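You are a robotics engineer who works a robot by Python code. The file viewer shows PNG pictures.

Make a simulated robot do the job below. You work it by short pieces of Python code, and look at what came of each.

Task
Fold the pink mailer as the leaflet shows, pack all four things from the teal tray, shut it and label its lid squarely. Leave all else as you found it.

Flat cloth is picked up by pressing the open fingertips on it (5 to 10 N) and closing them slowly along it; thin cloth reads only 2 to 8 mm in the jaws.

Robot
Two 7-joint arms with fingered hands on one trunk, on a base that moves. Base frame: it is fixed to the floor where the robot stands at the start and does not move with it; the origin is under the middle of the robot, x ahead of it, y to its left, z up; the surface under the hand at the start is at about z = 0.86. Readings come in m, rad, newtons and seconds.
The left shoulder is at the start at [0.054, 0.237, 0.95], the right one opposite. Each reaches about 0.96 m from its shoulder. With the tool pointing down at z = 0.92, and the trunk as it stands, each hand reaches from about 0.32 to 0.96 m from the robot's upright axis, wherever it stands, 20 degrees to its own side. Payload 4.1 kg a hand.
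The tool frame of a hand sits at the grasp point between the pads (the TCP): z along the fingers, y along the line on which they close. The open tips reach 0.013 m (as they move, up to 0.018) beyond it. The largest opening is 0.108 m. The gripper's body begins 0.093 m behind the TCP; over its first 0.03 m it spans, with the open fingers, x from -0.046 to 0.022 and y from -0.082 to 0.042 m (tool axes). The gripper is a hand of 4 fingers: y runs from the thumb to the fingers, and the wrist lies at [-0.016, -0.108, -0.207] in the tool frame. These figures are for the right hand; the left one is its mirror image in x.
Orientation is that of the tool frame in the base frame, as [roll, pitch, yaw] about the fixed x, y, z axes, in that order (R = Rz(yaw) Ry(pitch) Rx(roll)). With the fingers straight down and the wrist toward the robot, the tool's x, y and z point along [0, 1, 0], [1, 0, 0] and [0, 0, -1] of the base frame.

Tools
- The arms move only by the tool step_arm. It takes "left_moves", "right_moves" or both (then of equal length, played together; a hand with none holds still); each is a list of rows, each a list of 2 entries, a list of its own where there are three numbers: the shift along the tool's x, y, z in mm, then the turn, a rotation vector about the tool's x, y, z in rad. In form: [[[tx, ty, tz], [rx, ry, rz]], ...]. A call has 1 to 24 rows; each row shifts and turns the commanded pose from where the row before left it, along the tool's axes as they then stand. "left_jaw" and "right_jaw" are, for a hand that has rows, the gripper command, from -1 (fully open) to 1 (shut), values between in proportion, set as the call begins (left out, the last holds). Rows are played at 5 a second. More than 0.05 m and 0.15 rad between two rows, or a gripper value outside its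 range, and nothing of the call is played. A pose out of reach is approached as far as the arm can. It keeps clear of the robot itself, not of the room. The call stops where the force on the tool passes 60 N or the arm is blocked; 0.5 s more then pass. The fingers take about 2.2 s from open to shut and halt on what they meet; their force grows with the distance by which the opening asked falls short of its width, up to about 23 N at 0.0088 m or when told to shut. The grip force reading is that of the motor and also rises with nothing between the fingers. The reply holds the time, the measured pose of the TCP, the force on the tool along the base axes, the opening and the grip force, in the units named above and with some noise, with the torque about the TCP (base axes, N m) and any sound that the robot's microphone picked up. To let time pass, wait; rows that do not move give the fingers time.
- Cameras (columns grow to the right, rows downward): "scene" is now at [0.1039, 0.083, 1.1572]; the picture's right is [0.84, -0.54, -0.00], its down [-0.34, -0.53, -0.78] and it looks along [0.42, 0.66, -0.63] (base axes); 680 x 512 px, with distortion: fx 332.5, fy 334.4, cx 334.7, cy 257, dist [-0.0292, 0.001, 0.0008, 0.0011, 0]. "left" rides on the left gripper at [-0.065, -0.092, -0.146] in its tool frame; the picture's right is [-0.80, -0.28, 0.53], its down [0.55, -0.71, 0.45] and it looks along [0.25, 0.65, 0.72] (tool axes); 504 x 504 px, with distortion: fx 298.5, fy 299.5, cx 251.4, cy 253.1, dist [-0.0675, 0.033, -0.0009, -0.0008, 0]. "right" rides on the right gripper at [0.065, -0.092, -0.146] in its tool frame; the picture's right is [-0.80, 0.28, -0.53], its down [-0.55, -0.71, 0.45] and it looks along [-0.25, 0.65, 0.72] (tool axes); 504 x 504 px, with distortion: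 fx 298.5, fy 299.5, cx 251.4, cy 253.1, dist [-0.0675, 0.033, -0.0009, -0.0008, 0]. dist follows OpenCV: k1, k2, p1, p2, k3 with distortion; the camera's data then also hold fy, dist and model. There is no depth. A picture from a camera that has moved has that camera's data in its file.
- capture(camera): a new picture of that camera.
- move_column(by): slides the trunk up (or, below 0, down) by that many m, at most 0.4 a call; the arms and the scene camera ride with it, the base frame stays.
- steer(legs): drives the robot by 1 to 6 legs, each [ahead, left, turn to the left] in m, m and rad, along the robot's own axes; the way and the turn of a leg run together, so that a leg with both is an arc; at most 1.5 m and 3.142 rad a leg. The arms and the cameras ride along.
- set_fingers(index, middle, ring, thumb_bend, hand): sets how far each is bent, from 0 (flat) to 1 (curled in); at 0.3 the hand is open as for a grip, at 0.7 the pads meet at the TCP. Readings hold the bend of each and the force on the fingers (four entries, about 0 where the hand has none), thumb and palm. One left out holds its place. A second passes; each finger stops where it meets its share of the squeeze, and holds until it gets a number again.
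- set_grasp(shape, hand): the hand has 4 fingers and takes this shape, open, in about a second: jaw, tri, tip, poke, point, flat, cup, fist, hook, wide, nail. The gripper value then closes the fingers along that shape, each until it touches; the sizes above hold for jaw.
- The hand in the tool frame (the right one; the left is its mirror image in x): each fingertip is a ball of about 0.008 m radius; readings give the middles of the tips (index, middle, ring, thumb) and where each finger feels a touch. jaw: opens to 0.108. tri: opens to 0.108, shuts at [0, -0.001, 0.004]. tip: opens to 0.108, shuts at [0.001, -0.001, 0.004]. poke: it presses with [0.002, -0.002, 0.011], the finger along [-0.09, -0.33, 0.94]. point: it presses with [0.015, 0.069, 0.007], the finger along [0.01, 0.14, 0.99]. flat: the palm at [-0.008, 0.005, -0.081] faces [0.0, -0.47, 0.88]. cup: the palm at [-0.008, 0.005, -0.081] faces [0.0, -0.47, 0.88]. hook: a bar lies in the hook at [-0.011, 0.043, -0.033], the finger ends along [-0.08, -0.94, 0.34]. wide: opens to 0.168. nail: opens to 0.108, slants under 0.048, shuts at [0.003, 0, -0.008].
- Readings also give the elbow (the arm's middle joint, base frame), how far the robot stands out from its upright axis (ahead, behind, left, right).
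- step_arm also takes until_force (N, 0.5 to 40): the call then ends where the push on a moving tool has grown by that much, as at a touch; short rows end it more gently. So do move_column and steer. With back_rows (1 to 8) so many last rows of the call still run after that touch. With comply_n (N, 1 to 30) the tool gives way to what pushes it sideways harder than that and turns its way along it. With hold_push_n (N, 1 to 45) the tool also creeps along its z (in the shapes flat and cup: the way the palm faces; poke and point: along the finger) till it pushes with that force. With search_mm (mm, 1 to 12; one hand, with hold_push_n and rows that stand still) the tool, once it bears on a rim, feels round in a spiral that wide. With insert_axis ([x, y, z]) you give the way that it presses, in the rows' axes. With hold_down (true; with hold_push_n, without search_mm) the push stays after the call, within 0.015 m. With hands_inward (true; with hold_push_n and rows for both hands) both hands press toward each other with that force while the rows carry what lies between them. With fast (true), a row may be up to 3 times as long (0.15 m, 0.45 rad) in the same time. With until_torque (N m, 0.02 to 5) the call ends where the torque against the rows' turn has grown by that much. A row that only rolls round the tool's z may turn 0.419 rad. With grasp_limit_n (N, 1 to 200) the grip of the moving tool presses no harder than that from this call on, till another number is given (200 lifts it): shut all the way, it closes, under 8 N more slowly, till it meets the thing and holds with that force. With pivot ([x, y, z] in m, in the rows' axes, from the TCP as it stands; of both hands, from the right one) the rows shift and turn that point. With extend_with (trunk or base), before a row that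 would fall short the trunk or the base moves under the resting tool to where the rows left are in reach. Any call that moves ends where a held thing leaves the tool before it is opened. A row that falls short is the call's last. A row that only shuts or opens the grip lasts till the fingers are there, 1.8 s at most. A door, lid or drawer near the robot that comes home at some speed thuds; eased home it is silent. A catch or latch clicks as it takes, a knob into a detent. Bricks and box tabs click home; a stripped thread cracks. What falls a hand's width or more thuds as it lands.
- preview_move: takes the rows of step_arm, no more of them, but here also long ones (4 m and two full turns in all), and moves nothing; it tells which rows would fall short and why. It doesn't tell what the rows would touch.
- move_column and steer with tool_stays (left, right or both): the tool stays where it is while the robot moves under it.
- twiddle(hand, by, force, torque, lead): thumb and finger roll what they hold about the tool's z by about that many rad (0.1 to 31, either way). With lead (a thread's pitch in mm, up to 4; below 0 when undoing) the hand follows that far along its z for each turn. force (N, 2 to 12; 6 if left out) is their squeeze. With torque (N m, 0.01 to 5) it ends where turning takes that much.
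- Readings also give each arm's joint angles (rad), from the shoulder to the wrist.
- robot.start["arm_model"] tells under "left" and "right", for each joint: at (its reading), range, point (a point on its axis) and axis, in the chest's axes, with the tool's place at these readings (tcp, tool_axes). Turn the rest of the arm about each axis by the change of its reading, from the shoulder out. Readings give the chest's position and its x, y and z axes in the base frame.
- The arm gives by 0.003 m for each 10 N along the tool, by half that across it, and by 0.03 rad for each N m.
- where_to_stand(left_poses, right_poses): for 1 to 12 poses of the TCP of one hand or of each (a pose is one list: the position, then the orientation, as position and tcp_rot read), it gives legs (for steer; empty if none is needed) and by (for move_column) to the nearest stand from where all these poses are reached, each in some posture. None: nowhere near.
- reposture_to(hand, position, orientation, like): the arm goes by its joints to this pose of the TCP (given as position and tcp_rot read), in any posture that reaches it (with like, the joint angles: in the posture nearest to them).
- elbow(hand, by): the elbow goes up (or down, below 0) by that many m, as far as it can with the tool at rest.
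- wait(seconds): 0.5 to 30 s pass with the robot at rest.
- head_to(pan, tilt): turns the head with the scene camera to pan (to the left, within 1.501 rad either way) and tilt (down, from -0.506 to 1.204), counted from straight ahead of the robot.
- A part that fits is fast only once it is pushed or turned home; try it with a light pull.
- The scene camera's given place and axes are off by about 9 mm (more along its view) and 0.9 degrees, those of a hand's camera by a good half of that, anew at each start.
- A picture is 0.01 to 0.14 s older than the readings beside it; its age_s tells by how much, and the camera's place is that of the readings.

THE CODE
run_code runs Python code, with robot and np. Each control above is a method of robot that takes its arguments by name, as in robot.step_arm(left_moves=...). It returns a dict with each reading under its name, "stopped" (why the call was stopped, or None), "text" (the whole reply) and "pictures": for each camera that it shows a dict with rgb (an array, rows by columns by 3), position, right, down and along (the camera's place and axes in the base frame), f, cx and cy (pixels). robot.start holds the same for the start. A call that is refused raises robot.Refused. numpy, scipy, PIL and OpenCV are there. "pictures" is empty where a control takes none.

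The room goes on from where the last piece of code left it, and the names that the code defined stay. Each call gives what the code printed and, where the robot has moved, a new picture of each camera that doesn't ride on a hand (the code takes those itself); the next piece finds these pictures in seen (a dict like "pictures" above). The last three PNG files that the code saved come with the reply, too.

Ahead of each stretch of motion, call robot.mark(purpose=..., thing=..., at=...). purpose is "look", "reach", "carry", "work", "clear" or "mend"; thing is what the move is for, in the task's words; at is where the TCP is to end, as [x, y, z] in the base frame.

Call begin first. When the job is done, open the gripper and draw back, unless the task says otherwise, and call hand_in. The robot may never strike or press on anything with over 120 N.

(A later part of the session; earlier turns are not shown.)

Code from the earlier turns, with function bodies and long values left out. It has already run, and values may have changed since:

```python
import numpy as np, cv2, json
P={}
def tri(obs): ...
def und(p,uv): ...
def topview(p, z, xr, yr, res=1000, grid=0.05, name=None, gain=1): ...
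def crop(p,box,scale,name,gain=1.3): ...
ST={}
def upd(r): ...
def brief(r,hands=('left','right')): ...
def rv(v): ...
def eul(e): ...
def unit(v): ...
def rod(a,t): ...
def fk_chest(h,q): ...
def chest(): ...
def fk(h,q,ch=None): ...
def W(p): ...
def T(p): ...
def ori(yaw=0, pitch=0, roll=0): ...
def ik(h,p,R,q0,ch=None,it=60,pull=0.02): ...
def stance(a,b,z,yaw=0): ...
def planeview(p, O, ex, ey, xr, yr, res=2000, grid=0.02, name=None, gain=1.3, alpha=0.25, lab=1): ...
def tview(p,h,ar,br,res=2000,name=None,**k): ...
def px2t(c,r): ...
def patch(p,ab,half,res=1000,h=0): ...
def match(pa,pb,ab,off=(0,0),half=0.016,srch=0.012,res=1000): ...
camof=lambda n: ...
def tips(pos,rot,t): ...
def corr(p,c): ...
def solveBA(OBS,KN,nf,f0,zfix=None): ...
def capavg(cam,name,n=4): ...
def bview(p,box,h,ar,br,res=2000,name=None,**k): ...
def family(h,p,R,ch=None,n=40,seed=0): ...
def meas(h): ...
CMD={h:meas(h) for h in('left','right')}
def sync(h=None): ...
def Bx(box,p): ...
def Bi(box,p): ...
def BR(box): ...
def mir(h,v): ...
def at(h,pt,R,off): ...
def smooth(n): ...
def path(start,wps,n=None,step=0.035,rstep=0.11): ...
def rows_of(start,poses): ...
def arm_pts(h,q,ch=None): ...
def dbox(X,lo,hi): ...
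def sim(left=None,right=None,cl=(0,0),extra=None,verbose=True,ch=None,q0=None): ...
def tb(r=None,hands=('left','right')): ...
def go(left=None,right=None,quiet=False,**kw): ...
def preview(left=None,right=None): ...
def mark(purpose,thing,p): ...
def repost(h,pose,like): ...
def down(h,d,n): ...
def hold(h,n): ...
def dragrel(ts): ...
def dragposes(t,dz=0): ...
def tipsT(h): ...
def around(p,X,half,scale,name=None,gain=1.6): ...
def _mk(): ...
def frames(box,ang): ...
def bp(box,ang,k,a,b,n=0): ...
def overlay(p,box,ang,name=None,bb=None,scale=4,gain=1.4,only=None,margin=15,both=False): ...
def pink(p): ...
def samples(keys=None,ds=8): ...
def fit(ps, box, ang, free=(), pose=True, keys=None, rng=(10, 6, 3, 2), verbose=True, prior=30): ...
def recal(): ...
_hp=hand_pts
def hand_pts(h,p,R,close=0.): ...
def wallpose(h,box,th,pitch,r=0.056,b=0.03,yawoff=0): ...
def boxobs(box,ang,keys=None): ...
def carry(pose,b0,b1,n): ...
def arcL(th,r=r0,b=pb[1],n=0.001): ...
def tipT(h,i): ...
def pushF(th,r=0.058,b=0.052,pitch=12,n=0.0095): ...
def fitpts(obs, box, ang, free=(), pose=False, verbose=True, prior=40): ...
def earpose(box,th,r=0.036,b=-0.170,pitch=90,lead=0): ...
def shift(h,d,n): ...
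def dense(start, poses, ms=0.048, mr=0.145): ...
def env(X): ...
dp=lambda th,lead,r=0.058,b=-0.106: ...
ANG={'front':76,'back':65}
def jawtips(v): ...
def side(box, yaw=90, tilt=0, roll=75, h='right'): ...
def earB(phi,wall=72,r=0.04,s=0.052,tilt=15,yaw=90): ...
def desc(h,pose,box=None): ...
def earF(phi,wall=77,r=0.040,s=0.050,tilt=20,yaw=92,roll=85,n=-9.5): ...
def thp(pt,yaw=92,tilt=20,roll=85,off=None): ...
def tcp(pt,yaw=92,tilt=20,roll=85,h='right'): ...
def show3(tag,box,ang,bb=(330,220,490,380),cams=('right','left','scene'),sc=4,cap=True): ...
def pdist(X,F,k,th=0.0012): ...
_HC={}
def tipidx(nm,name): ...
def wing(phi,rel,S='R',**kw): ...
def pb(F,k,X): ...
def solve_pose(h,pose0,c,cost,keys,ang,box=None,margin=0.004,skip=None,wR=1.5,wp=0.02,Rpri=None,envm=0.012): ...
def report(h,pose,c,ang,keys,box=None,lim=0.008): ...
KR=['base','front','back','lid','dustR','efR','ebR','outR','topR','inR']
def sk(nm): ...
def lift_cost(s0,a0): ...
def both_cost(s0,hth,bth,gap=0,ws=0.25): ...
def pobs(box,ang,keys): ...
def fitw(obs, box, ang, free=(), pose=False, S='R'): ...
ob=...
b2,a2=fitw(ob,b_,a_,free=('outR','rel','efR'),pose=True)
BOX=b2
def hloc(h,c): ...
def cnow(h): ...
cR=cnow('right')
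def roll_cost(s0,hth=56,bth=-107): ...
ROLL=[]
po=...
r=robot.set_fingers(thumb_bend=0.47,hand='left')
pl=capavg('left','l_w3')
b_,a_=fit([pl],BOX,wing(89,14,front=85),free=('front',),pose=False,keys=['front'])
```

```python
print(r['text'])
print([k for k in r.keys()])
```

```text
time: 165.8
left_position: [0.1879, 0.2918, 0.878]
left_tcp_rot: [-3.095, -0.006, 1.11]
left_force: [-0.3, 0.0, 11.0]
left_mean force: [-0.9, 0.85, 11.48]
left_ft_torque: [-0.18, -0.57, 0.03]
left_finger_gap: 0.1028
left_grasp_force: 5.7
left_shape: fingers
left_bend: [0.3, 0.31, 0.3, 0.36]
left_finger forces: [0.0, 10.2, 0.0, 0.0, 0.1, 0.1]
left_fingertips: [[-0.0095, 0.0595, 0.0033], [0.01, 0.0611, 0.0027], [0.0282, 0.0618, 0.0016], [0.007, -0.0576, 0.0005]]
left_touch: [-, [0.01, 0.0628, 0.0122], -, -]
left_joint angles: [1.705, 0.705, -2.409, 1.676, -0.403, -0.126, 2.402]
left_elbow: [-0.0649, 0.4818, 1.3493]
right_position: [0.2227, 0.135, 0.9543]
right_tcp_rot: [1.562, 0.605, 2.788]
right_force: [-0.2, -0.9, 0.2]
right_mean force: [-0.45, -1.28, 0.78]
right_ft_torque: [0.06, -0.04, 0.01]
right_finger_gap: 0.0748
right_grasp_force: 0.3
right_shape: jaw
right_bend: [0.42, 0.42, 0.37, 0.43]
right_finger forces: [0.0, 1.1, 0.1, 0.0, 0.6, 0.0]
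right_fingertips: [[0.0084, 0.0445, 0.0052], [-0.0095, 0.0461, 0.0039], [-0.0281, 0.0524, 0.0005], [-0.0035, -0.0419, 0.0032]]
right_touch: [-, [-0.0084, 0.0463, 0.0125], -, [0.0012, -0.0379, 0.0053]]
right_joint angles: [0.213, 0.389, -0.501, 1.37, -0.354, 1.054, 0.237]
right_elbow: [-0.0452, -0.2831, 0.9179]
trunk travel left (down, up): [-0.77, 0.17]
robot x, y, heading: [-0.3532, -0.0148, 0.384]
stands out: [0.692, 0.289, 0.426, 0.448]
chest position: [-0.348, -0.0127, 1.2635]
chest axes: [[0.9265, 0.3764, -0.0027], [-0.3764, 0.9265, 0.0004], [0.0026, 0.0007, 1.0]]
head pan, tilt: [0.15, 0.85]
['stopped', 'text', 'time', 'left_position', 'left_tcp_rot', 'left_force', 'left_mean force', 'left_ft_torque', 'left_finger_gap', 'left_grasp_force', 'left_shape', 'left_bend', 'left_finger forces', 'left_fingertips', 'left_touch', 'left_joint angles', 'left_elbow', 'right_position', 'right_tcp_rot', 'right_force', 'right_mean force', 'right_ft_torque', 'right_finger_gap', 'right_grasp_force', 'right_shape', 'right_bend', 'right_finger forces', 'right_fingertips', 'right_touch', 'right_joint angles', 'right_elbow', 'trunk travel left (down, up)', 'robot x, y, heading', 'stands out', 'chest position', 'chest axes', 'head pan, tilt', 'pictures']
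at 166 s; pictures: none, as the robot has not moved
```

```python
r=robot.set_fingers(thumb_bend=0.48,hand='left'); tb(r)
print(ST['left_bend'],ST['left_fingertips'],ST['left_touch'],ST['right_bend'],ST['right_fingertips'])
print('left tips',np.round([Bi(BOX,t)*1000 for t in tipsT('left')],1).tolist())
pl=capavg('left','l_w3')
overlay(pl,BOX,wing(89,14,front=85),'l',scale=2,bb=(0,0,504,504))
```

```text
t 167.1 stopped None []
   left [ 13.2 200.5  16.9] err [ 3.5 -2.5  7.2] [-0.8 -1.2  0. ] F [-1.3  1.4  9.7] M [-0.44 -0.52  0.01] gap 0.0802 ff [0.1, 10.2, 0.1, 0.1, 1.0, 0.0] q [1.7, 0.7, -2.41, 1.68, -0.4, -0.12, 2.4]
   right [-12.9  41.8  93.3] err [-0.3 -1.6  0.5] [ 0.2 -0.2  0.2] F [ 0.1 -1.6  1.2] M [ 0.02 -0.08 -0.01] gap 0.075 ff [0.0, 1.1, 0.0, 0.0, 0.6, 0.0] q [0.21, 0.39, -0.5, 1.37, -0.35, 1.05, 0.24]
[0.3, 0.31, 0.3, 0.49] [[-0.0095, 0.0595, 0.0033], [0.01, 0.0611, 0.0027], [0.0282, 0.0618, 0.0016], [0.003, -0.0342, 0.004]] [None, [0.0099, 0.0634, 0.0118], None, [0.0003, -0.0364, -0.0426]] [0.42, 0.42, 0.34, 0.43] [[0.0084, 0.0445, 0.0052], [-0.0095, 0.0461, 0.0039], [-0.0274, 0.0564, 0.0], [-0.0053, -0.0422, 0.0031]]
left tips [[8.7, -1.3, 10.8], [9.0, 18.2, 11.5], [8.5, 36.4, 12.7], [-85.6, 4.7, 14.5]]
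at 167 s; pictures: scene, l.png
```

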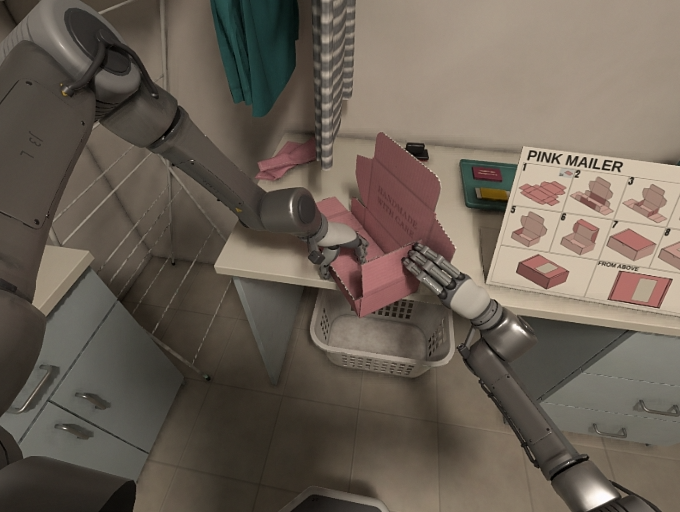

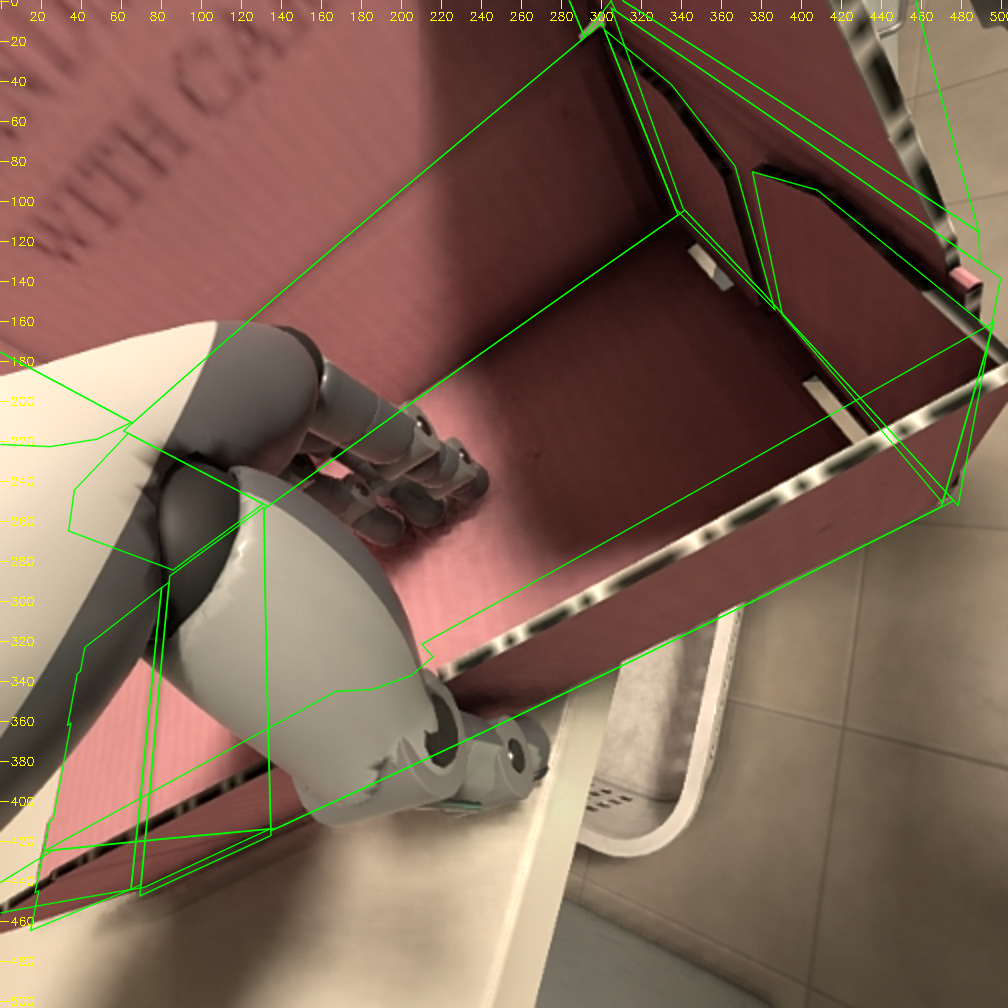

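```python
r=robot.set_fingers(thumb_bend=0.505,hand='left'); tb(r)
print(ST['left_bend'],ST['left_fingertips'],ST['left_touch'],ST['right_bend'],ST['right_fingertips'])
print('left tips',np.round([Bi(BOX,t)*1000 for t in tipsT('left')],1).tolist())
pl=capavg('left','l_w3')
overlay(pl,BOX,wing(89,14,front=85),'l',scale=2,bb=(0,0,504,504))
```

```text
t 168.1 stopped None []
   left [ 13.2 200.5  17. ] err [ 3.5 -2.5  7.3] [-0.7 -1.3  0.1] F [-0.8  1.5 10.9] M [-0.45 -0.49 -0.02] gap 0.0818 ff [0.0, 9.9, 0.0, 0.1, 1.2, 0.0] q [1.7, 0.7, -2.41, 1.68, -0.4, -0.12, 2.4]
   right [-12.9  41.8  93.3] err [-0.3 -1.6  0.5] [ 0.2 -0.2  0.2] F [-0.8 -0.9  0.8] M [ 0.05 -0.05  0.02] gap 0.0752 ff [0.1, 1.1, 0.0, 0.0, 0.7, 0.0] q [0.21, 0.39, -0.5, 1.37, -0.35, 1.05, 0.24]
[0.3, 0.31, 0.3, 0.46] [[-0.0095, 0.0595, 0.0033], [0.01, 0.0611, 0.0027], [0.0282, 0.0618, 0.0016], [0.0032, -0.0368, 0.0024]] [None, [0.0104, 0.0634, 0.0118], None, [0.0004, -0.035, -0.0433]] [0.42, 0.42, 0.35, 0.43] [[0.0084, 0.0445, 0.0052], [-0.0095, 0.0461, 0.0039], [-0.0268, 0.0556, 0.0004], [-0.0053, -0.0422, 0.0031]]
left tips [[8.7, -1.3, 10.9], [8.9, 18.3, 11.6], [8.4, 36.5, 12.8], [-88.1, 4.7, 16.3]]
at 168 s; pictures: scene, l.png
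```

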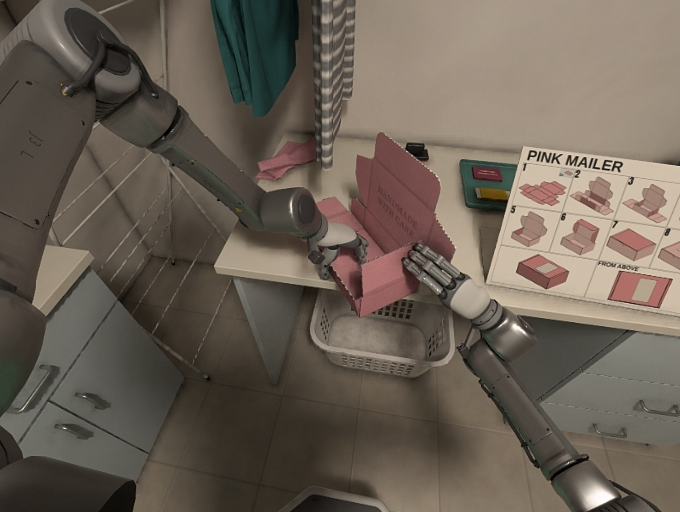

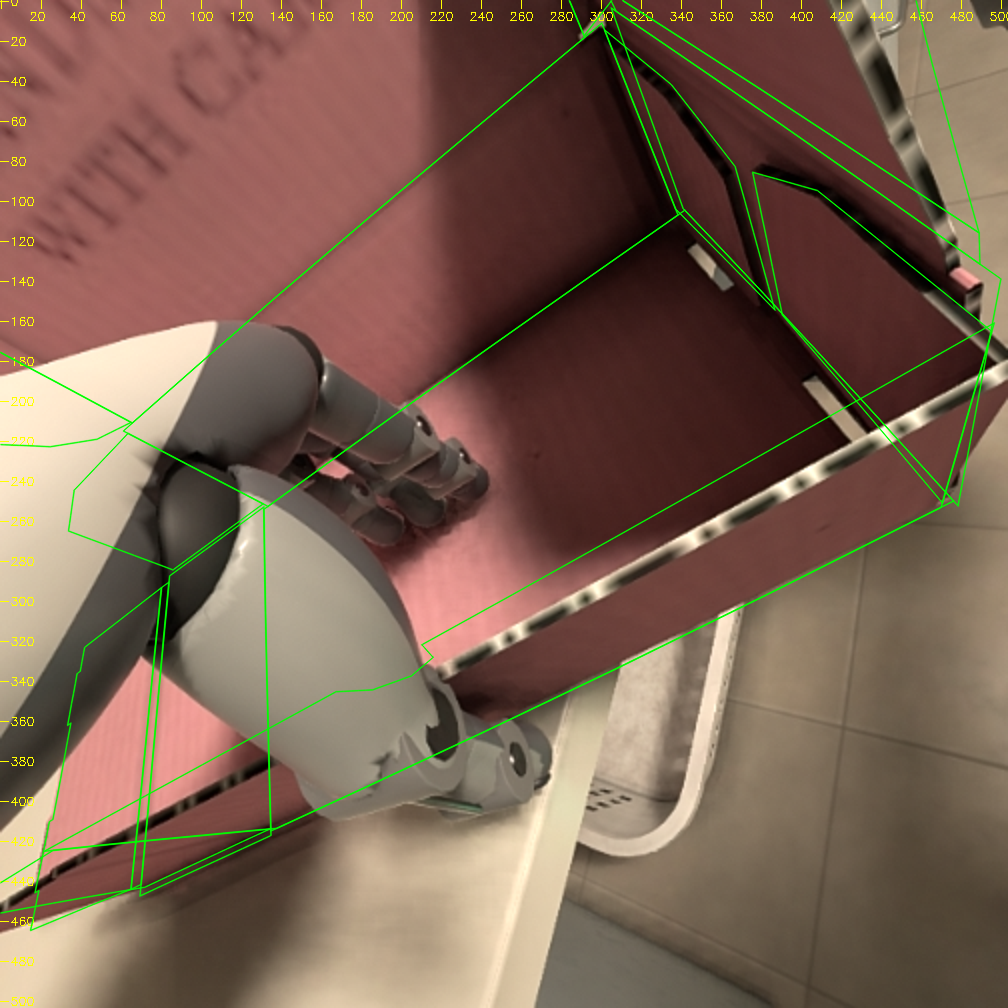

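```python
ANG.update(front=79)
cR=(0.32,0.29,0.13,0.39)
po=CMD['right']; ROLL=[]; RELS=(22,35,50,65,80,95,110,122,132)
for rel,s0 in zip(RELS,(44,46,47,47,47,47,47,48,50)):
    A=wing(91.5,rel,back=88,ebR=90,efR=90)
    po=solve_pose('right',po,cR,roll_cost(s0),KR,A,skip=sk,margin={'*':0.003,'dustR':0.007,'lid':0.006},wR=3); ROLL.append(po)
    print(rel,report('right',po,cR,A,KR,lim=0.004))
D1=dense(CMD['right'],ROLL[:6],mr=0.11); print(len(D1))
mark('work','right inner wall of the pink mailer',D1[-1][0])
r=go(right=D1); tb(r,('left',)); print(ST['right_touch'],cnow('right')); print('right tips',np.round([Bi(BOX,t)*1000 for t in tipsT('right')],1).tolist())
show3('w4',BOX,wing(91.5,95,back=88,ebR=90,efR=90),bb=(320,180,470,340))
```

```text
22 p [  61.3 -109.    93.3] z [-0.04  1.   -0.04] y [-0.53  0.02  0.85] th [  86. -107.   61.] ix [  30. -105.  126.] | back/thumb -0, ebR/thumb-1 1, outR/thumb-1 1, inR/index -0, inR/middle 4
35 p [  61.8 -103.7   91.9] z [ 0.11  0.99 -0.09] y [-0.51  0.14  0.85] th [  86. -107.   59.] ix [ 32. -93. 124.] | back/thumb -0, ebR/thumb-1 -0, outR/thumb-1 -0, inR/index 0
50 p [ 59.9 -98.7  89.2] z [ 0.18  0.96 -0.22] y [-0.56  0.28  0.78] th [  86. -108.   59.] ix [ 29. -82. 118.] | back/thumb-1 -1, ebR/thumb-1 -1, outR/thumb-1 -1, inR/index 0
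65 p [ 58.8 -94.9  83.6] z [ 0.21  0.92 -0.34] y [-0.58  0.4   0.71] th [  86. -109.   56.] ix [ 27. -74. 108.] | back/thumb-1 -1, ebR/thumb-1 -1, outR/thumb-1 -1, inR/index 0
80 p [ 57.4 -92.3  77.2] z [ 0.24  0.87 -0.43] y [-0.62  0.48  0.62] th [  86. -109.   54.] ix [ 24. -69.  97.] | back/thumb-1 -1, ebR/thumb-1 -1, outR/thumb-1 -1, inR/index 0
95 p [ 55.6 -90.9  70.2] z [ 0.26  0.82 -0.51] y [-0.67  0.53  0.52] th [  86. -110.   51.] ix [ 21. -66.  85.] | back/thumb-1 -1, ebR/thumb-1 -1, outR/thumb-1 -1, inR/index 0
110 p [ 53.6 -90.9  62.9] z [ 0.27  0.79 -0.55] y [-0.72  0.54  0.43] th [  86. -110.   47.] ix [ 17. -66.  73.] | back/thumb-1 -1, ebR/thumb-1 -1, outR/thumb-1 -2, inR/index 0
122 p [ 52.3 -91.1  56.7] z [ 0.28  0.75 -0.6 ] y [-0.76  0.56  0.34] th [  86. -111.   44.] ix [ 15. -67.  63.] | back/thumb-1 -1, ebR/thumb-1 -1, outR/thumb-1 -2, topR/index-7 3, inR/index 0
132 p [ 53.  -90.   48.3] z [ 0.35  0.62 -0.7 ] y [-0.73  0.65  0.21] th [  86. -113.   41.] ix [ 17. -63.  49.] | back/thumb-1 -1, ebR/thumb-1 -1, outR/thumb-1 -2, topR/index-8 3, inR/index 0
10
t 169.2 stopped stopped in row 4 (right hand): the held thing left the tool; the commanded pose is now the measured one ["right joints allow a turn about the tool's z of: [1.396, -2.967]", 'stopped in row 4 (right hand): the held thing left the tool; the commanded pose is now the measured one']
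   right [-5.1 41.4 90.8] err [ -8.3 -16.6  20.6] [ 31.1 -13.7  13.3] F [-1.3 -1.   0.5] M [ 0.06 -0.04  0.02] gap 0.0896 ff [0.7, 0.5, 0.0, 0.0, 0.1, 0.1] q [0.13, 0.35, -0.46, 1.48, -0.38, 0.86, 0.23]
t 169.2 stopped stopped in row 4 (right hand): the held thing left the tool; the commanded pose is now the measured one ["right joints allow a turn about the tool's z of: [1.396, -2.967]", 'stopped in row 4 (right hand): the held thing left the tool; the commanded pose is now the measured one']
   left [ 14.3 199.7  17.2] err [ 4.6 -3.3  7.5] [-1.1 -1.5  0. ] F [0.7 0.6 2.6] M [-0.13 -0.17  0.03] gap 0.0814 ff [0.0, 2.8, 0.0, 0.0, 0.5, 0.0] q [1.7, 0.71, -2.4, 1.68, -0.41, -0.13, 2.4]
[[0.0099, 0.0527, 0.0104], [-0.0048, 0.0555, 0.0138], None, None] (0.10377358490566034, 0.14074074074074078, 0.1574074074074074, 0.15384615384615385)
right tips [[26.2, -103.7, 132.7], [43.3, -102.4, 142.1], [57.7, -104.9, 150.2], [97.5, -106.5, 49.4]]
at 169 s; pictures: scene, r.png, l.png, s.png
```

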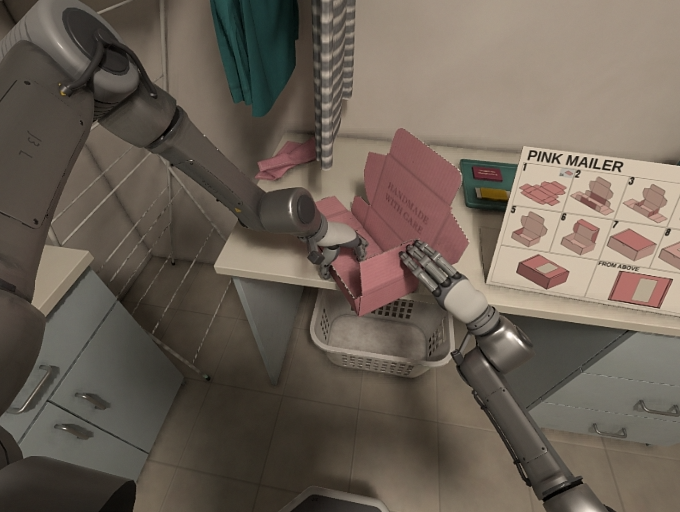

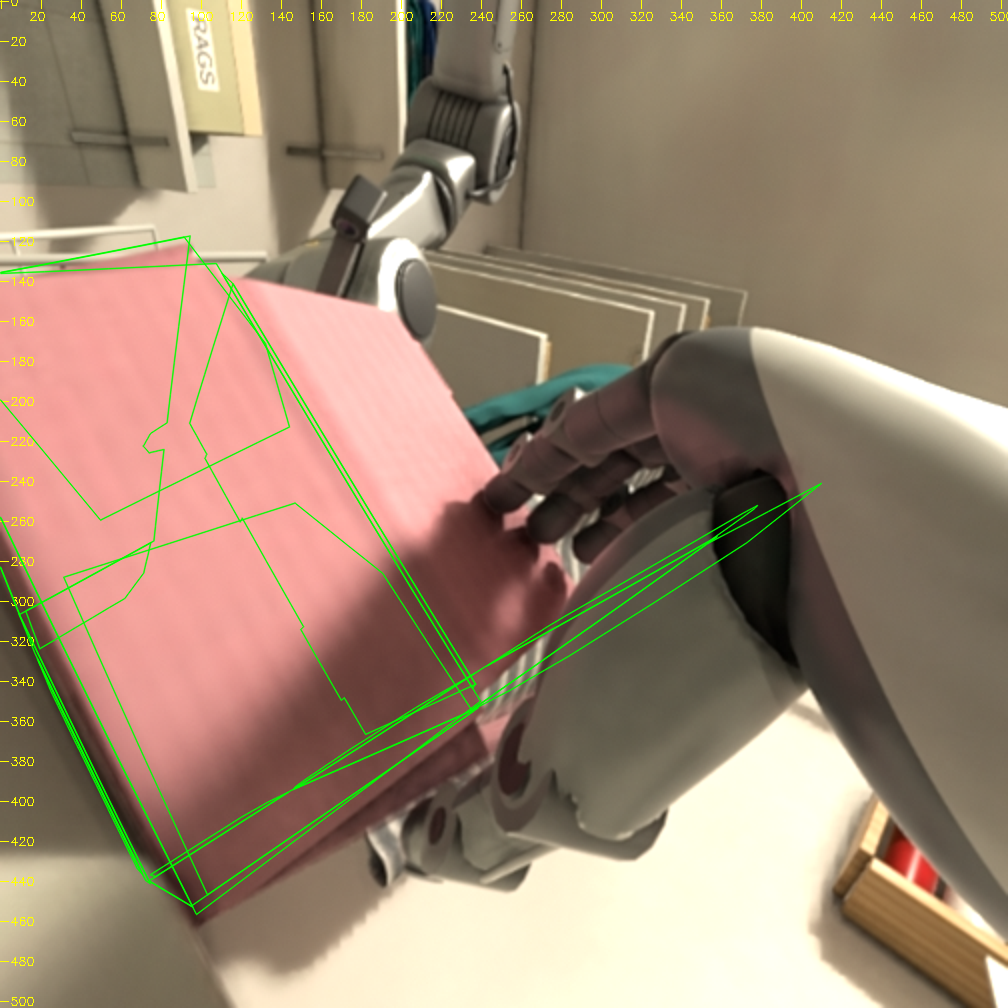

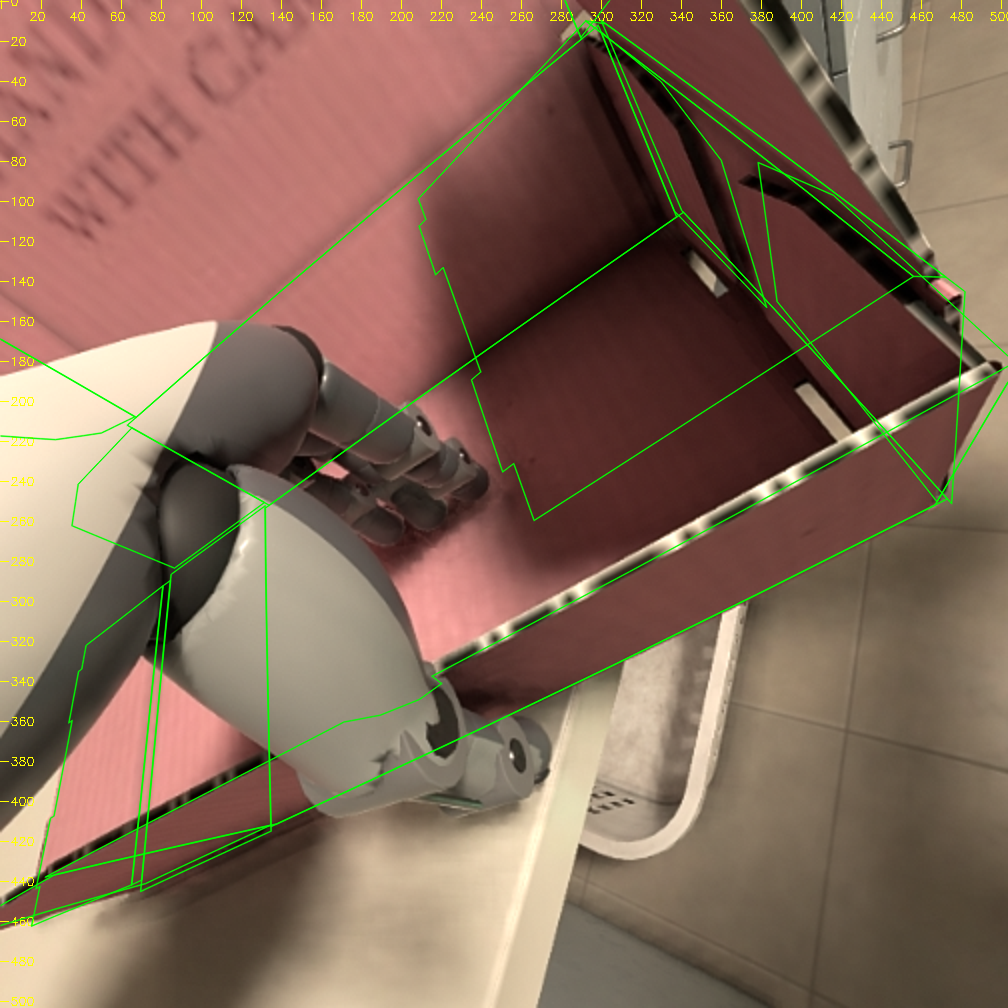

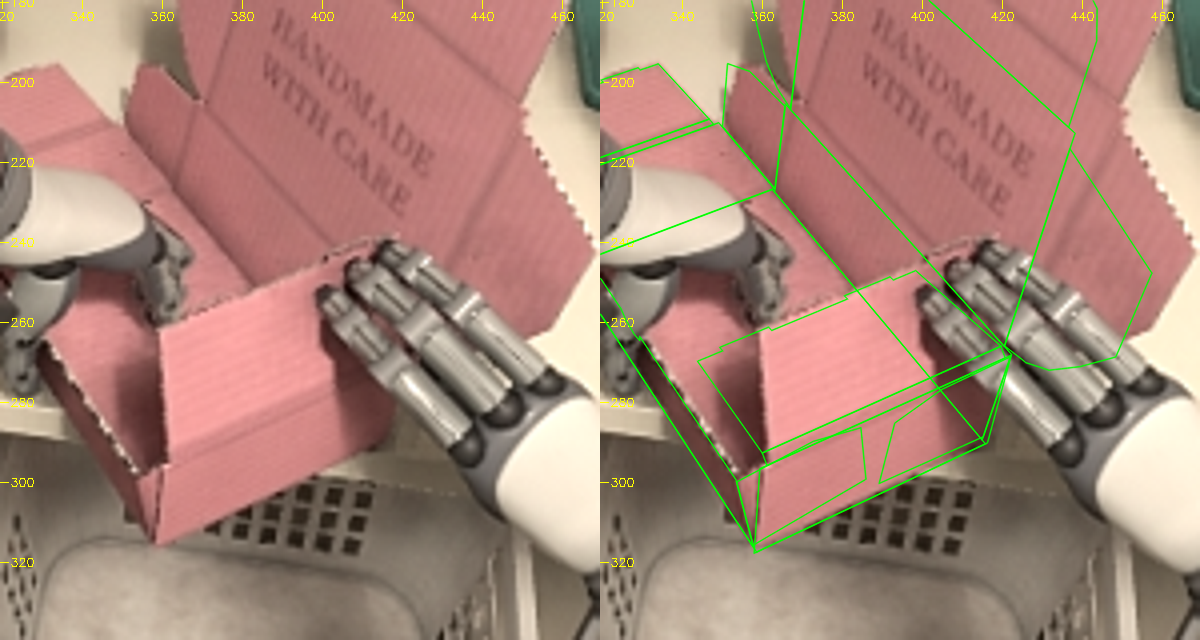

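```python
sync('left'); sync('right')
b_,a_=fit([P['s_w4'],P['l_w4']],BOX,wing(91,22,back=72,front=80,ebR=90,efR=90),free=('back','front'),keys=['lid','tuck','dustR','dustL','inL','outL','ebL','front'])
ob=[('l_w4','base',(-24,-110),(400,192)),('l_w4','base',(24,-110),(360,146.5)),('l_w4','base',(54,-110),(343.5,126)),
    ('s_w4','base',(-74.5,-116.5),(359,315.8)),('s_w4','base',(74.5,-116.5),(415.3,290)),('s_w4','inR',(-69,-269),(359.5,262)),('s_w4','inR',(69,-269),(418.5,238)),('s_w4','outR',(-76,-191.5),(360.5,297)),
    ('l_w4','efR',(-131,-184),(372,88)),('r_w4','inR',(-69,-269),(196,156))]
b2,a2=fitw(ob,b_,a_,free=('outR','rel','efR'),pose=True)
BOX=b2; cR=cnow('right'); print(cR)
print('now',report('right',meas('right'),cR,a2,KR,lim=0.004))
cR=(0.12,0.14,0.15,0.15)
po=CMD['right']; ROLL=[]; ST_=[(24,80,50),(26,88,50),(38,88,48),(52,88,47),(66,88,47),(80,88,47),(95,88,47),(110,88,47),(122,88,48),(132,87,50)]
for rel,bk,s0 in ST_:
    A=wing(91.5,rel,back=bk,ebR=90,efR=90)
    po=solve_pose('right',po,cR,roll_cost(s0,hth=54),KR,A,skip=sk,margin={'*':0.003,'dustR':0.007,'lid':0.006},wR=3); ROLL.append(po)
    print(rel,report('right',po,cR,A,KR,lim=0.004))
q=sim(right=ROLL,cl=(0,0.15))
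```

```text
fit box [0.042, 0.1585, -52.6065] {'back': np.float64(79.2), 'front': np.float64(78.9)} n [119, 42] med 0.33 {'back': 0, 'front': 47}
fitw [0.0436, 0.1585, -52.7532] {'front': 78.9, 'back': 79.2, 'ebR': 90.0, 'efR': 90.9, 'outR': 88.7, 'topR': 10.7, 'inR': 10.7} res [-0.7, 0.0, 1.5, 0.5, -0.7, -1.0, -1.2, 0.5, -0.1, -0.3, -1.6, 0.0, 0.6, -0.8, -1.0, -0.2, -1.4, -2.0, -1.4, -1.7]
(0.10377358490566034, 0.14074074074074078, 0.1574074074074074, 0.15384615384615385)
now p [  63.7 -109.6   90.8] z [-0.05  1.   -0.05] y [-0.53  0.02  0.85] th [  97. -108.   49.] ix [  26. -105.  133.] | back/thumb 3, ebR/thumb-1 3, inR/index -3, inR/middle -1
24 p [  58.4 -106.6   92.3] z [-0.06  0.99 -0.12] y [-0.57  0.06  0.82] th [  93. -107.   52.] ix [  20. -100.  132.] | back/thumb -0, ebR/thumb-1 -0, inR/index 0, inR/middle 3
26 p [  49.2 -105.7   93.8] z [-0.05  0.99 -0.14] y [-0.61  0.08  0.79] th [  86. -107.   55.] ix [  9. -98. 131.] | back/thumb -0, ebR/thumb-1 -0, outR/thumb-1 -0, inR/index 0, inR/middle 3
38 p [  46.7 -101.6   91.6] z [-0.01  0.97 -0.24] y [-0.66  0.17  0.73] th [  86. -108.   56.] ix [  4. -90. 125.] | back/thumb-1 -0, ebR/thumb-1 -0, outR/thumb-1 -1, inR/index 0
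52 p [ 45.1 -97.5  87.3] z [ 0.05  0.94 -0.33] y [-0.69  0.27  0.67] th [  86. -109.   55.] ix [  1. -81. 117.] | back/thumb-1 -1, ebR/thumb-1 -1, outR/thumb-1 -1, inR/index 0
66 p [ 44.2 -94.2  81.8] z [ 0.1   0.91 -0.41] y [-0.71  0.35  0.61] th [  86. -110.   53.] ix [ -0. -73. 107.] | back/thumb-1 -1, ebR/thumb-1 -1, outR/thumb-1 -1, inR/index 0
80 p [ 43.  -91.9  75.6] z [ 0.13  0.87 -0.48] y [-0.73  0.41  0.54] th [  86. -110.   50.] ix [ -3. -68.  97.] | back/thumb-1 -1, ebR/thumb-1 -1, outR/thumb-1 -1, inR/index 0
95 p [ 41.5 -90.8  68.5] z [ 0.16  0.82 -0.54] y [-0.77  0.45  0.46] th [  86. -111.   47.] ix [ -5. -66.  85.] | back/thumb-1 -1, ebR/thumb-1 -1, outR/thumb-1 -2, inR/index 0
110 p [ 39.5 -91.1  62.4] z [ 0.19  0.79 -0.59] y [-0.81  0.46  0.36] th [  86. -112.   46.] ix [ -9. -66.  73.] | back/thumb-1 -1, ebR/thumb-1 -1, outR/thumb-1 -2, inR/index 0
122 p [ 38.9 -90.3  55.9] z [ 0.24  0.71 -0.66] y [-0.82  0.51  0.26] th [  86. -113.   45.] ix [-10. -64.  61.] | back/thumb-1 -1, ebR/thumb-1 -1, outR/thumb-1 -2, topR/index-7 3, inR/index 0
132 p [ 39.9 -89.2  48. ] z [ 0.28  0.59 -0.76] y [-0.81  0.57  0.14] th [  87. -115.   43.] ix [ -8. -61.  47.] | back/thumb-1 -1, ebR/thumb-1 -1, outR/thumb-1 -2, topR/index-8 3, inR/index 1
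  n 10 joint margin {'right': (np.float64(0.6), 9)} {'right': [1.14, 0.94, -1.76, 1.91, -0.41, -0.33, 0.92]}
   r:table 34@9 thumb | hands 24@9 index/ring
at 169 s; pictures: none, as the robot has not moved
```

```python
ANG.update(front=79,back=79)
D1=dense(CMD['right'],ROLL[:7],mr=0.11); print(len(D1))
Lf=down('left',0.0065,2); 
mark('work','right inner wall of the pink mailer',D1[-1][0])
r=go(left=Lf,right=[CMD['right']]+D1); print(ST['right_touch'],cnow('right')); print('right tips',np.round([Bi(BOX,t)*1000 for t in tipsT('right')],1).tolist())
show3('w5',BOX,wing(91.5,95,back=88,ebR=90,efR=90),bb=(320,180,470,340))
```

```text
8
t 172.1 stopped stopped in row 9 (left hand): the held thing left the tool; the commanded pose is now the measured one ["left joints allow a turn about the tool's z of: [6.283, -2.967]", "right joints allow a turn about the tool's z of: [1.396, -2.793]", 'stopped in row 9 (left hand): the held thing left the tool; the commanded pose is now the measured one']
   left [ 14.5 199.4  16.2] err [ 0.2 -0.3  5.5] [-0.9 -1.   0.2] F [-0.2  2.5  2.6] M [-0.16 -0.11  0.01] gap 0.0789 ff [0.0, 2.4, 0.1, 0.1, 1.4, 0.0] q [1.68, 0.72, -2.38, 1.68, -0.42, -0.15, 2.38]
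   right [-2.9 69.5 73.1] err [ 0.7 -0.9  4.6] [ 0.4 -0.4 -0.1] F [ 0.  -0.8  0.9] M [ 0.16 -0.    0.03] gap 0.0929 ff [1.9, 0.0, 0.0, 0.0, 1.3, 0.0] q [0.43, 0.79, -0.95, 1.82, -0.7, 0.04, 0.7]
[[0.0131, 0.0522, 0.0078], None, None, [-0.0023, -0.0472, -0.004]] (0.1339622641509433, 0.14074074074074078, 0.1611111111111111, 0.15384615384615385)
right tips [[-3.2, -66.1, 89.8], [8.1, -60.0, 103.7], [18.4, -57.9, 116.2], [87.9, -110.1, 52.0]]
at 172 s; pictures: scene, r.png, l.png, s.png
```

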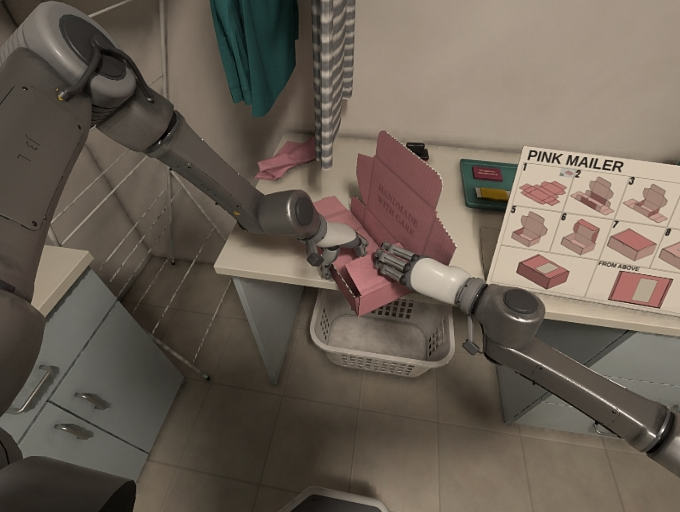

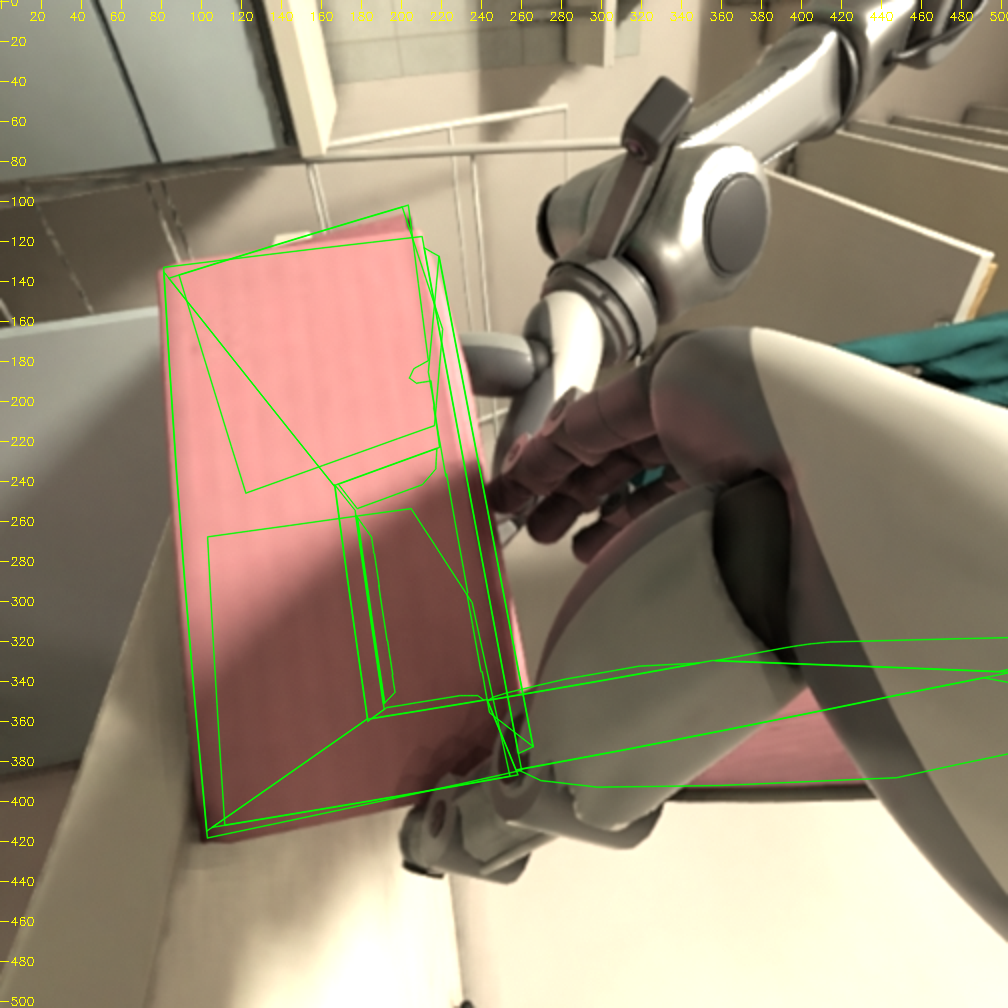

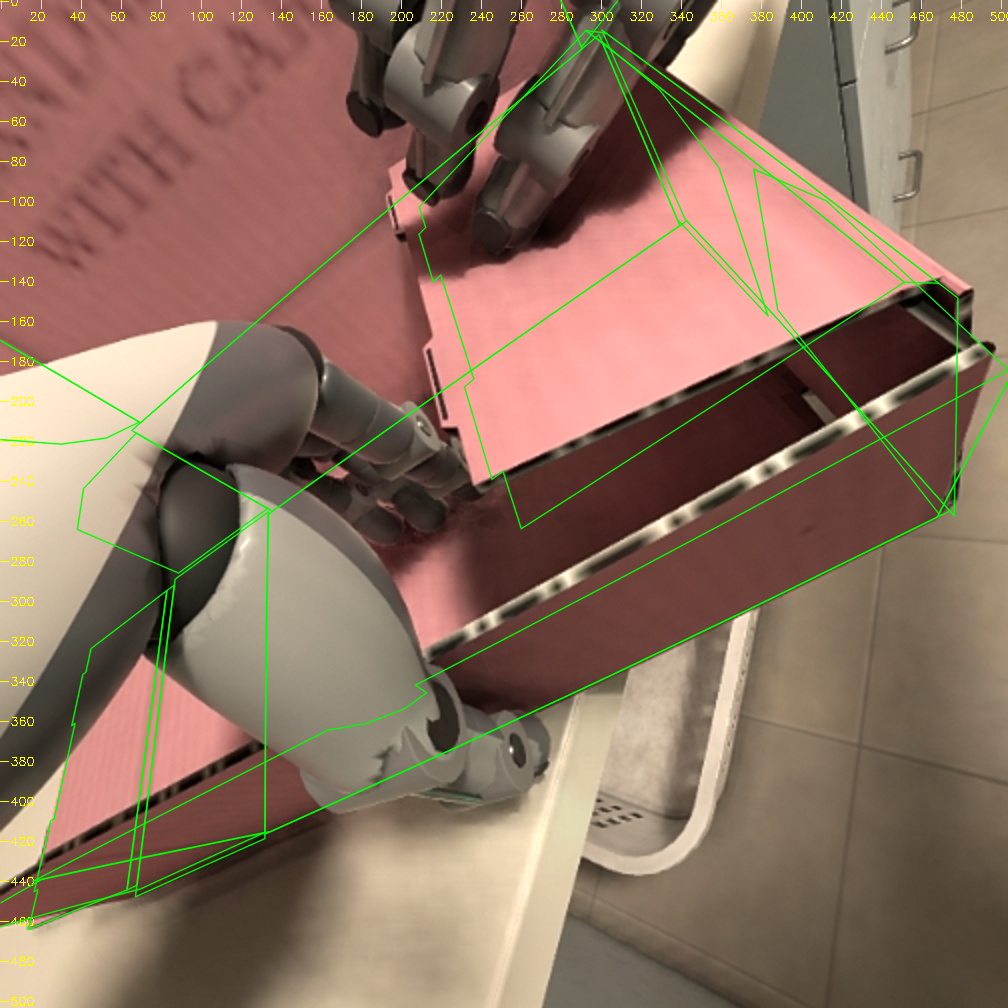

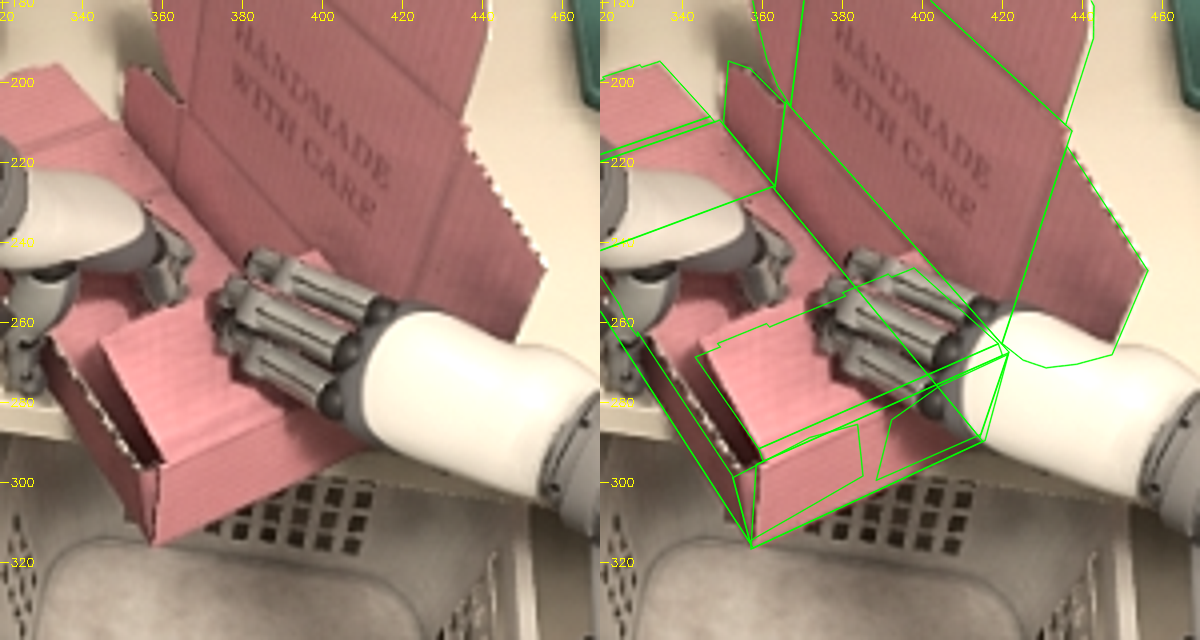

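```python
sync('left'); sync('right')
b_,a_=fit([P['s_w5'],P['l_w5']],BOX,wing(90,88,back=88,front=83,ebR=90,efR=90),free=('back','front'),keys=['lid','tuck','dustR','dustL','inL','outL','ebL','front'])
ob=[('s_w5','base',(-74.5,-116.5),(358,315.8)),('s_w5','inR',(-69,-269),(344.5,265)),('s_w5','inR',(69,-269),(399,242)),('s_w5','outR',(-76,-191.5),(360,296.5)),
    ('l_w5','inR',(-69,-269),(238,241)),('l_w5','inR',(69,-269),(201,80)),('r_w5','base',(-74.5,-116.5),(79.5,131)),('r_w5','base',(74.5,-116.5),(100,421)),('r_w5','outR',(-76,-191.5),(209,114))]
b2,a2=fitw(ob,b_,a_,free=('outR','rel'),pose=True)
print('now',report('right',meas('right'),cnow('right'),a2,KR,box=b2,lim=0.004))
```

```text
fit box [0.0439, 0.1595, -52.7644] {'back': np.float64(88.4), 'front': np.float64(81.5)} n [122, 44] med 0.37 {'back': 0, 'front': 55}
fitw [0.0418, 0.1542, -53.8746] {'front': 81.5, 'back': 88.4, 'ebR': 90.0, 'efR': 90.0, 'outR': 92.7, 'topR': 41.2, 'inR': 41.2} res [0.3, 1.5, -0.2, -0.7, 1.5, 0.7, -1.3, -0.7, 2.1, -0.4, -2.0, -0.2, -0.5, 1.6, -2.5, -2.5, 1.1, 2.7]
now p [ 42.  -86.   73.1] z [ 0.15  0.83 -0.53] y [-0.77  0.43  0.46] th [  87. -105.   52.] ix [ -5. -62.  90.] | back/thumb-1 -2, dustR/palm-7 2, dustR/thumb-8 0, ebR/thumb-1 -2, outR/thumb-1 -2, inR/index -5
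at 172 s; pictures: none, as the robot has not moved
```

```python
a_.update(outR=90,topR=43,inR=43)
overlay(P['s_w5'],b_,a_,'s',scale=8,bb=(330,235,420,325),both=True)
overlay(P['r_w5'],b_,a_,'r',scale=3,bb=(60,90,280,440),both=True,only=['base','outR','topR','inR','front','back'])
p,R=meas('right')
for t in ST['right_touch']:
    if t is not None: print(np.round(Bi(b_,p+R@np.array(t))*1000,1))
```

```text
[ -3.5 -66.1  83.9]
[  80.1 -115.4   55. ]
at 172 s; pictures: s.png, r.png
```

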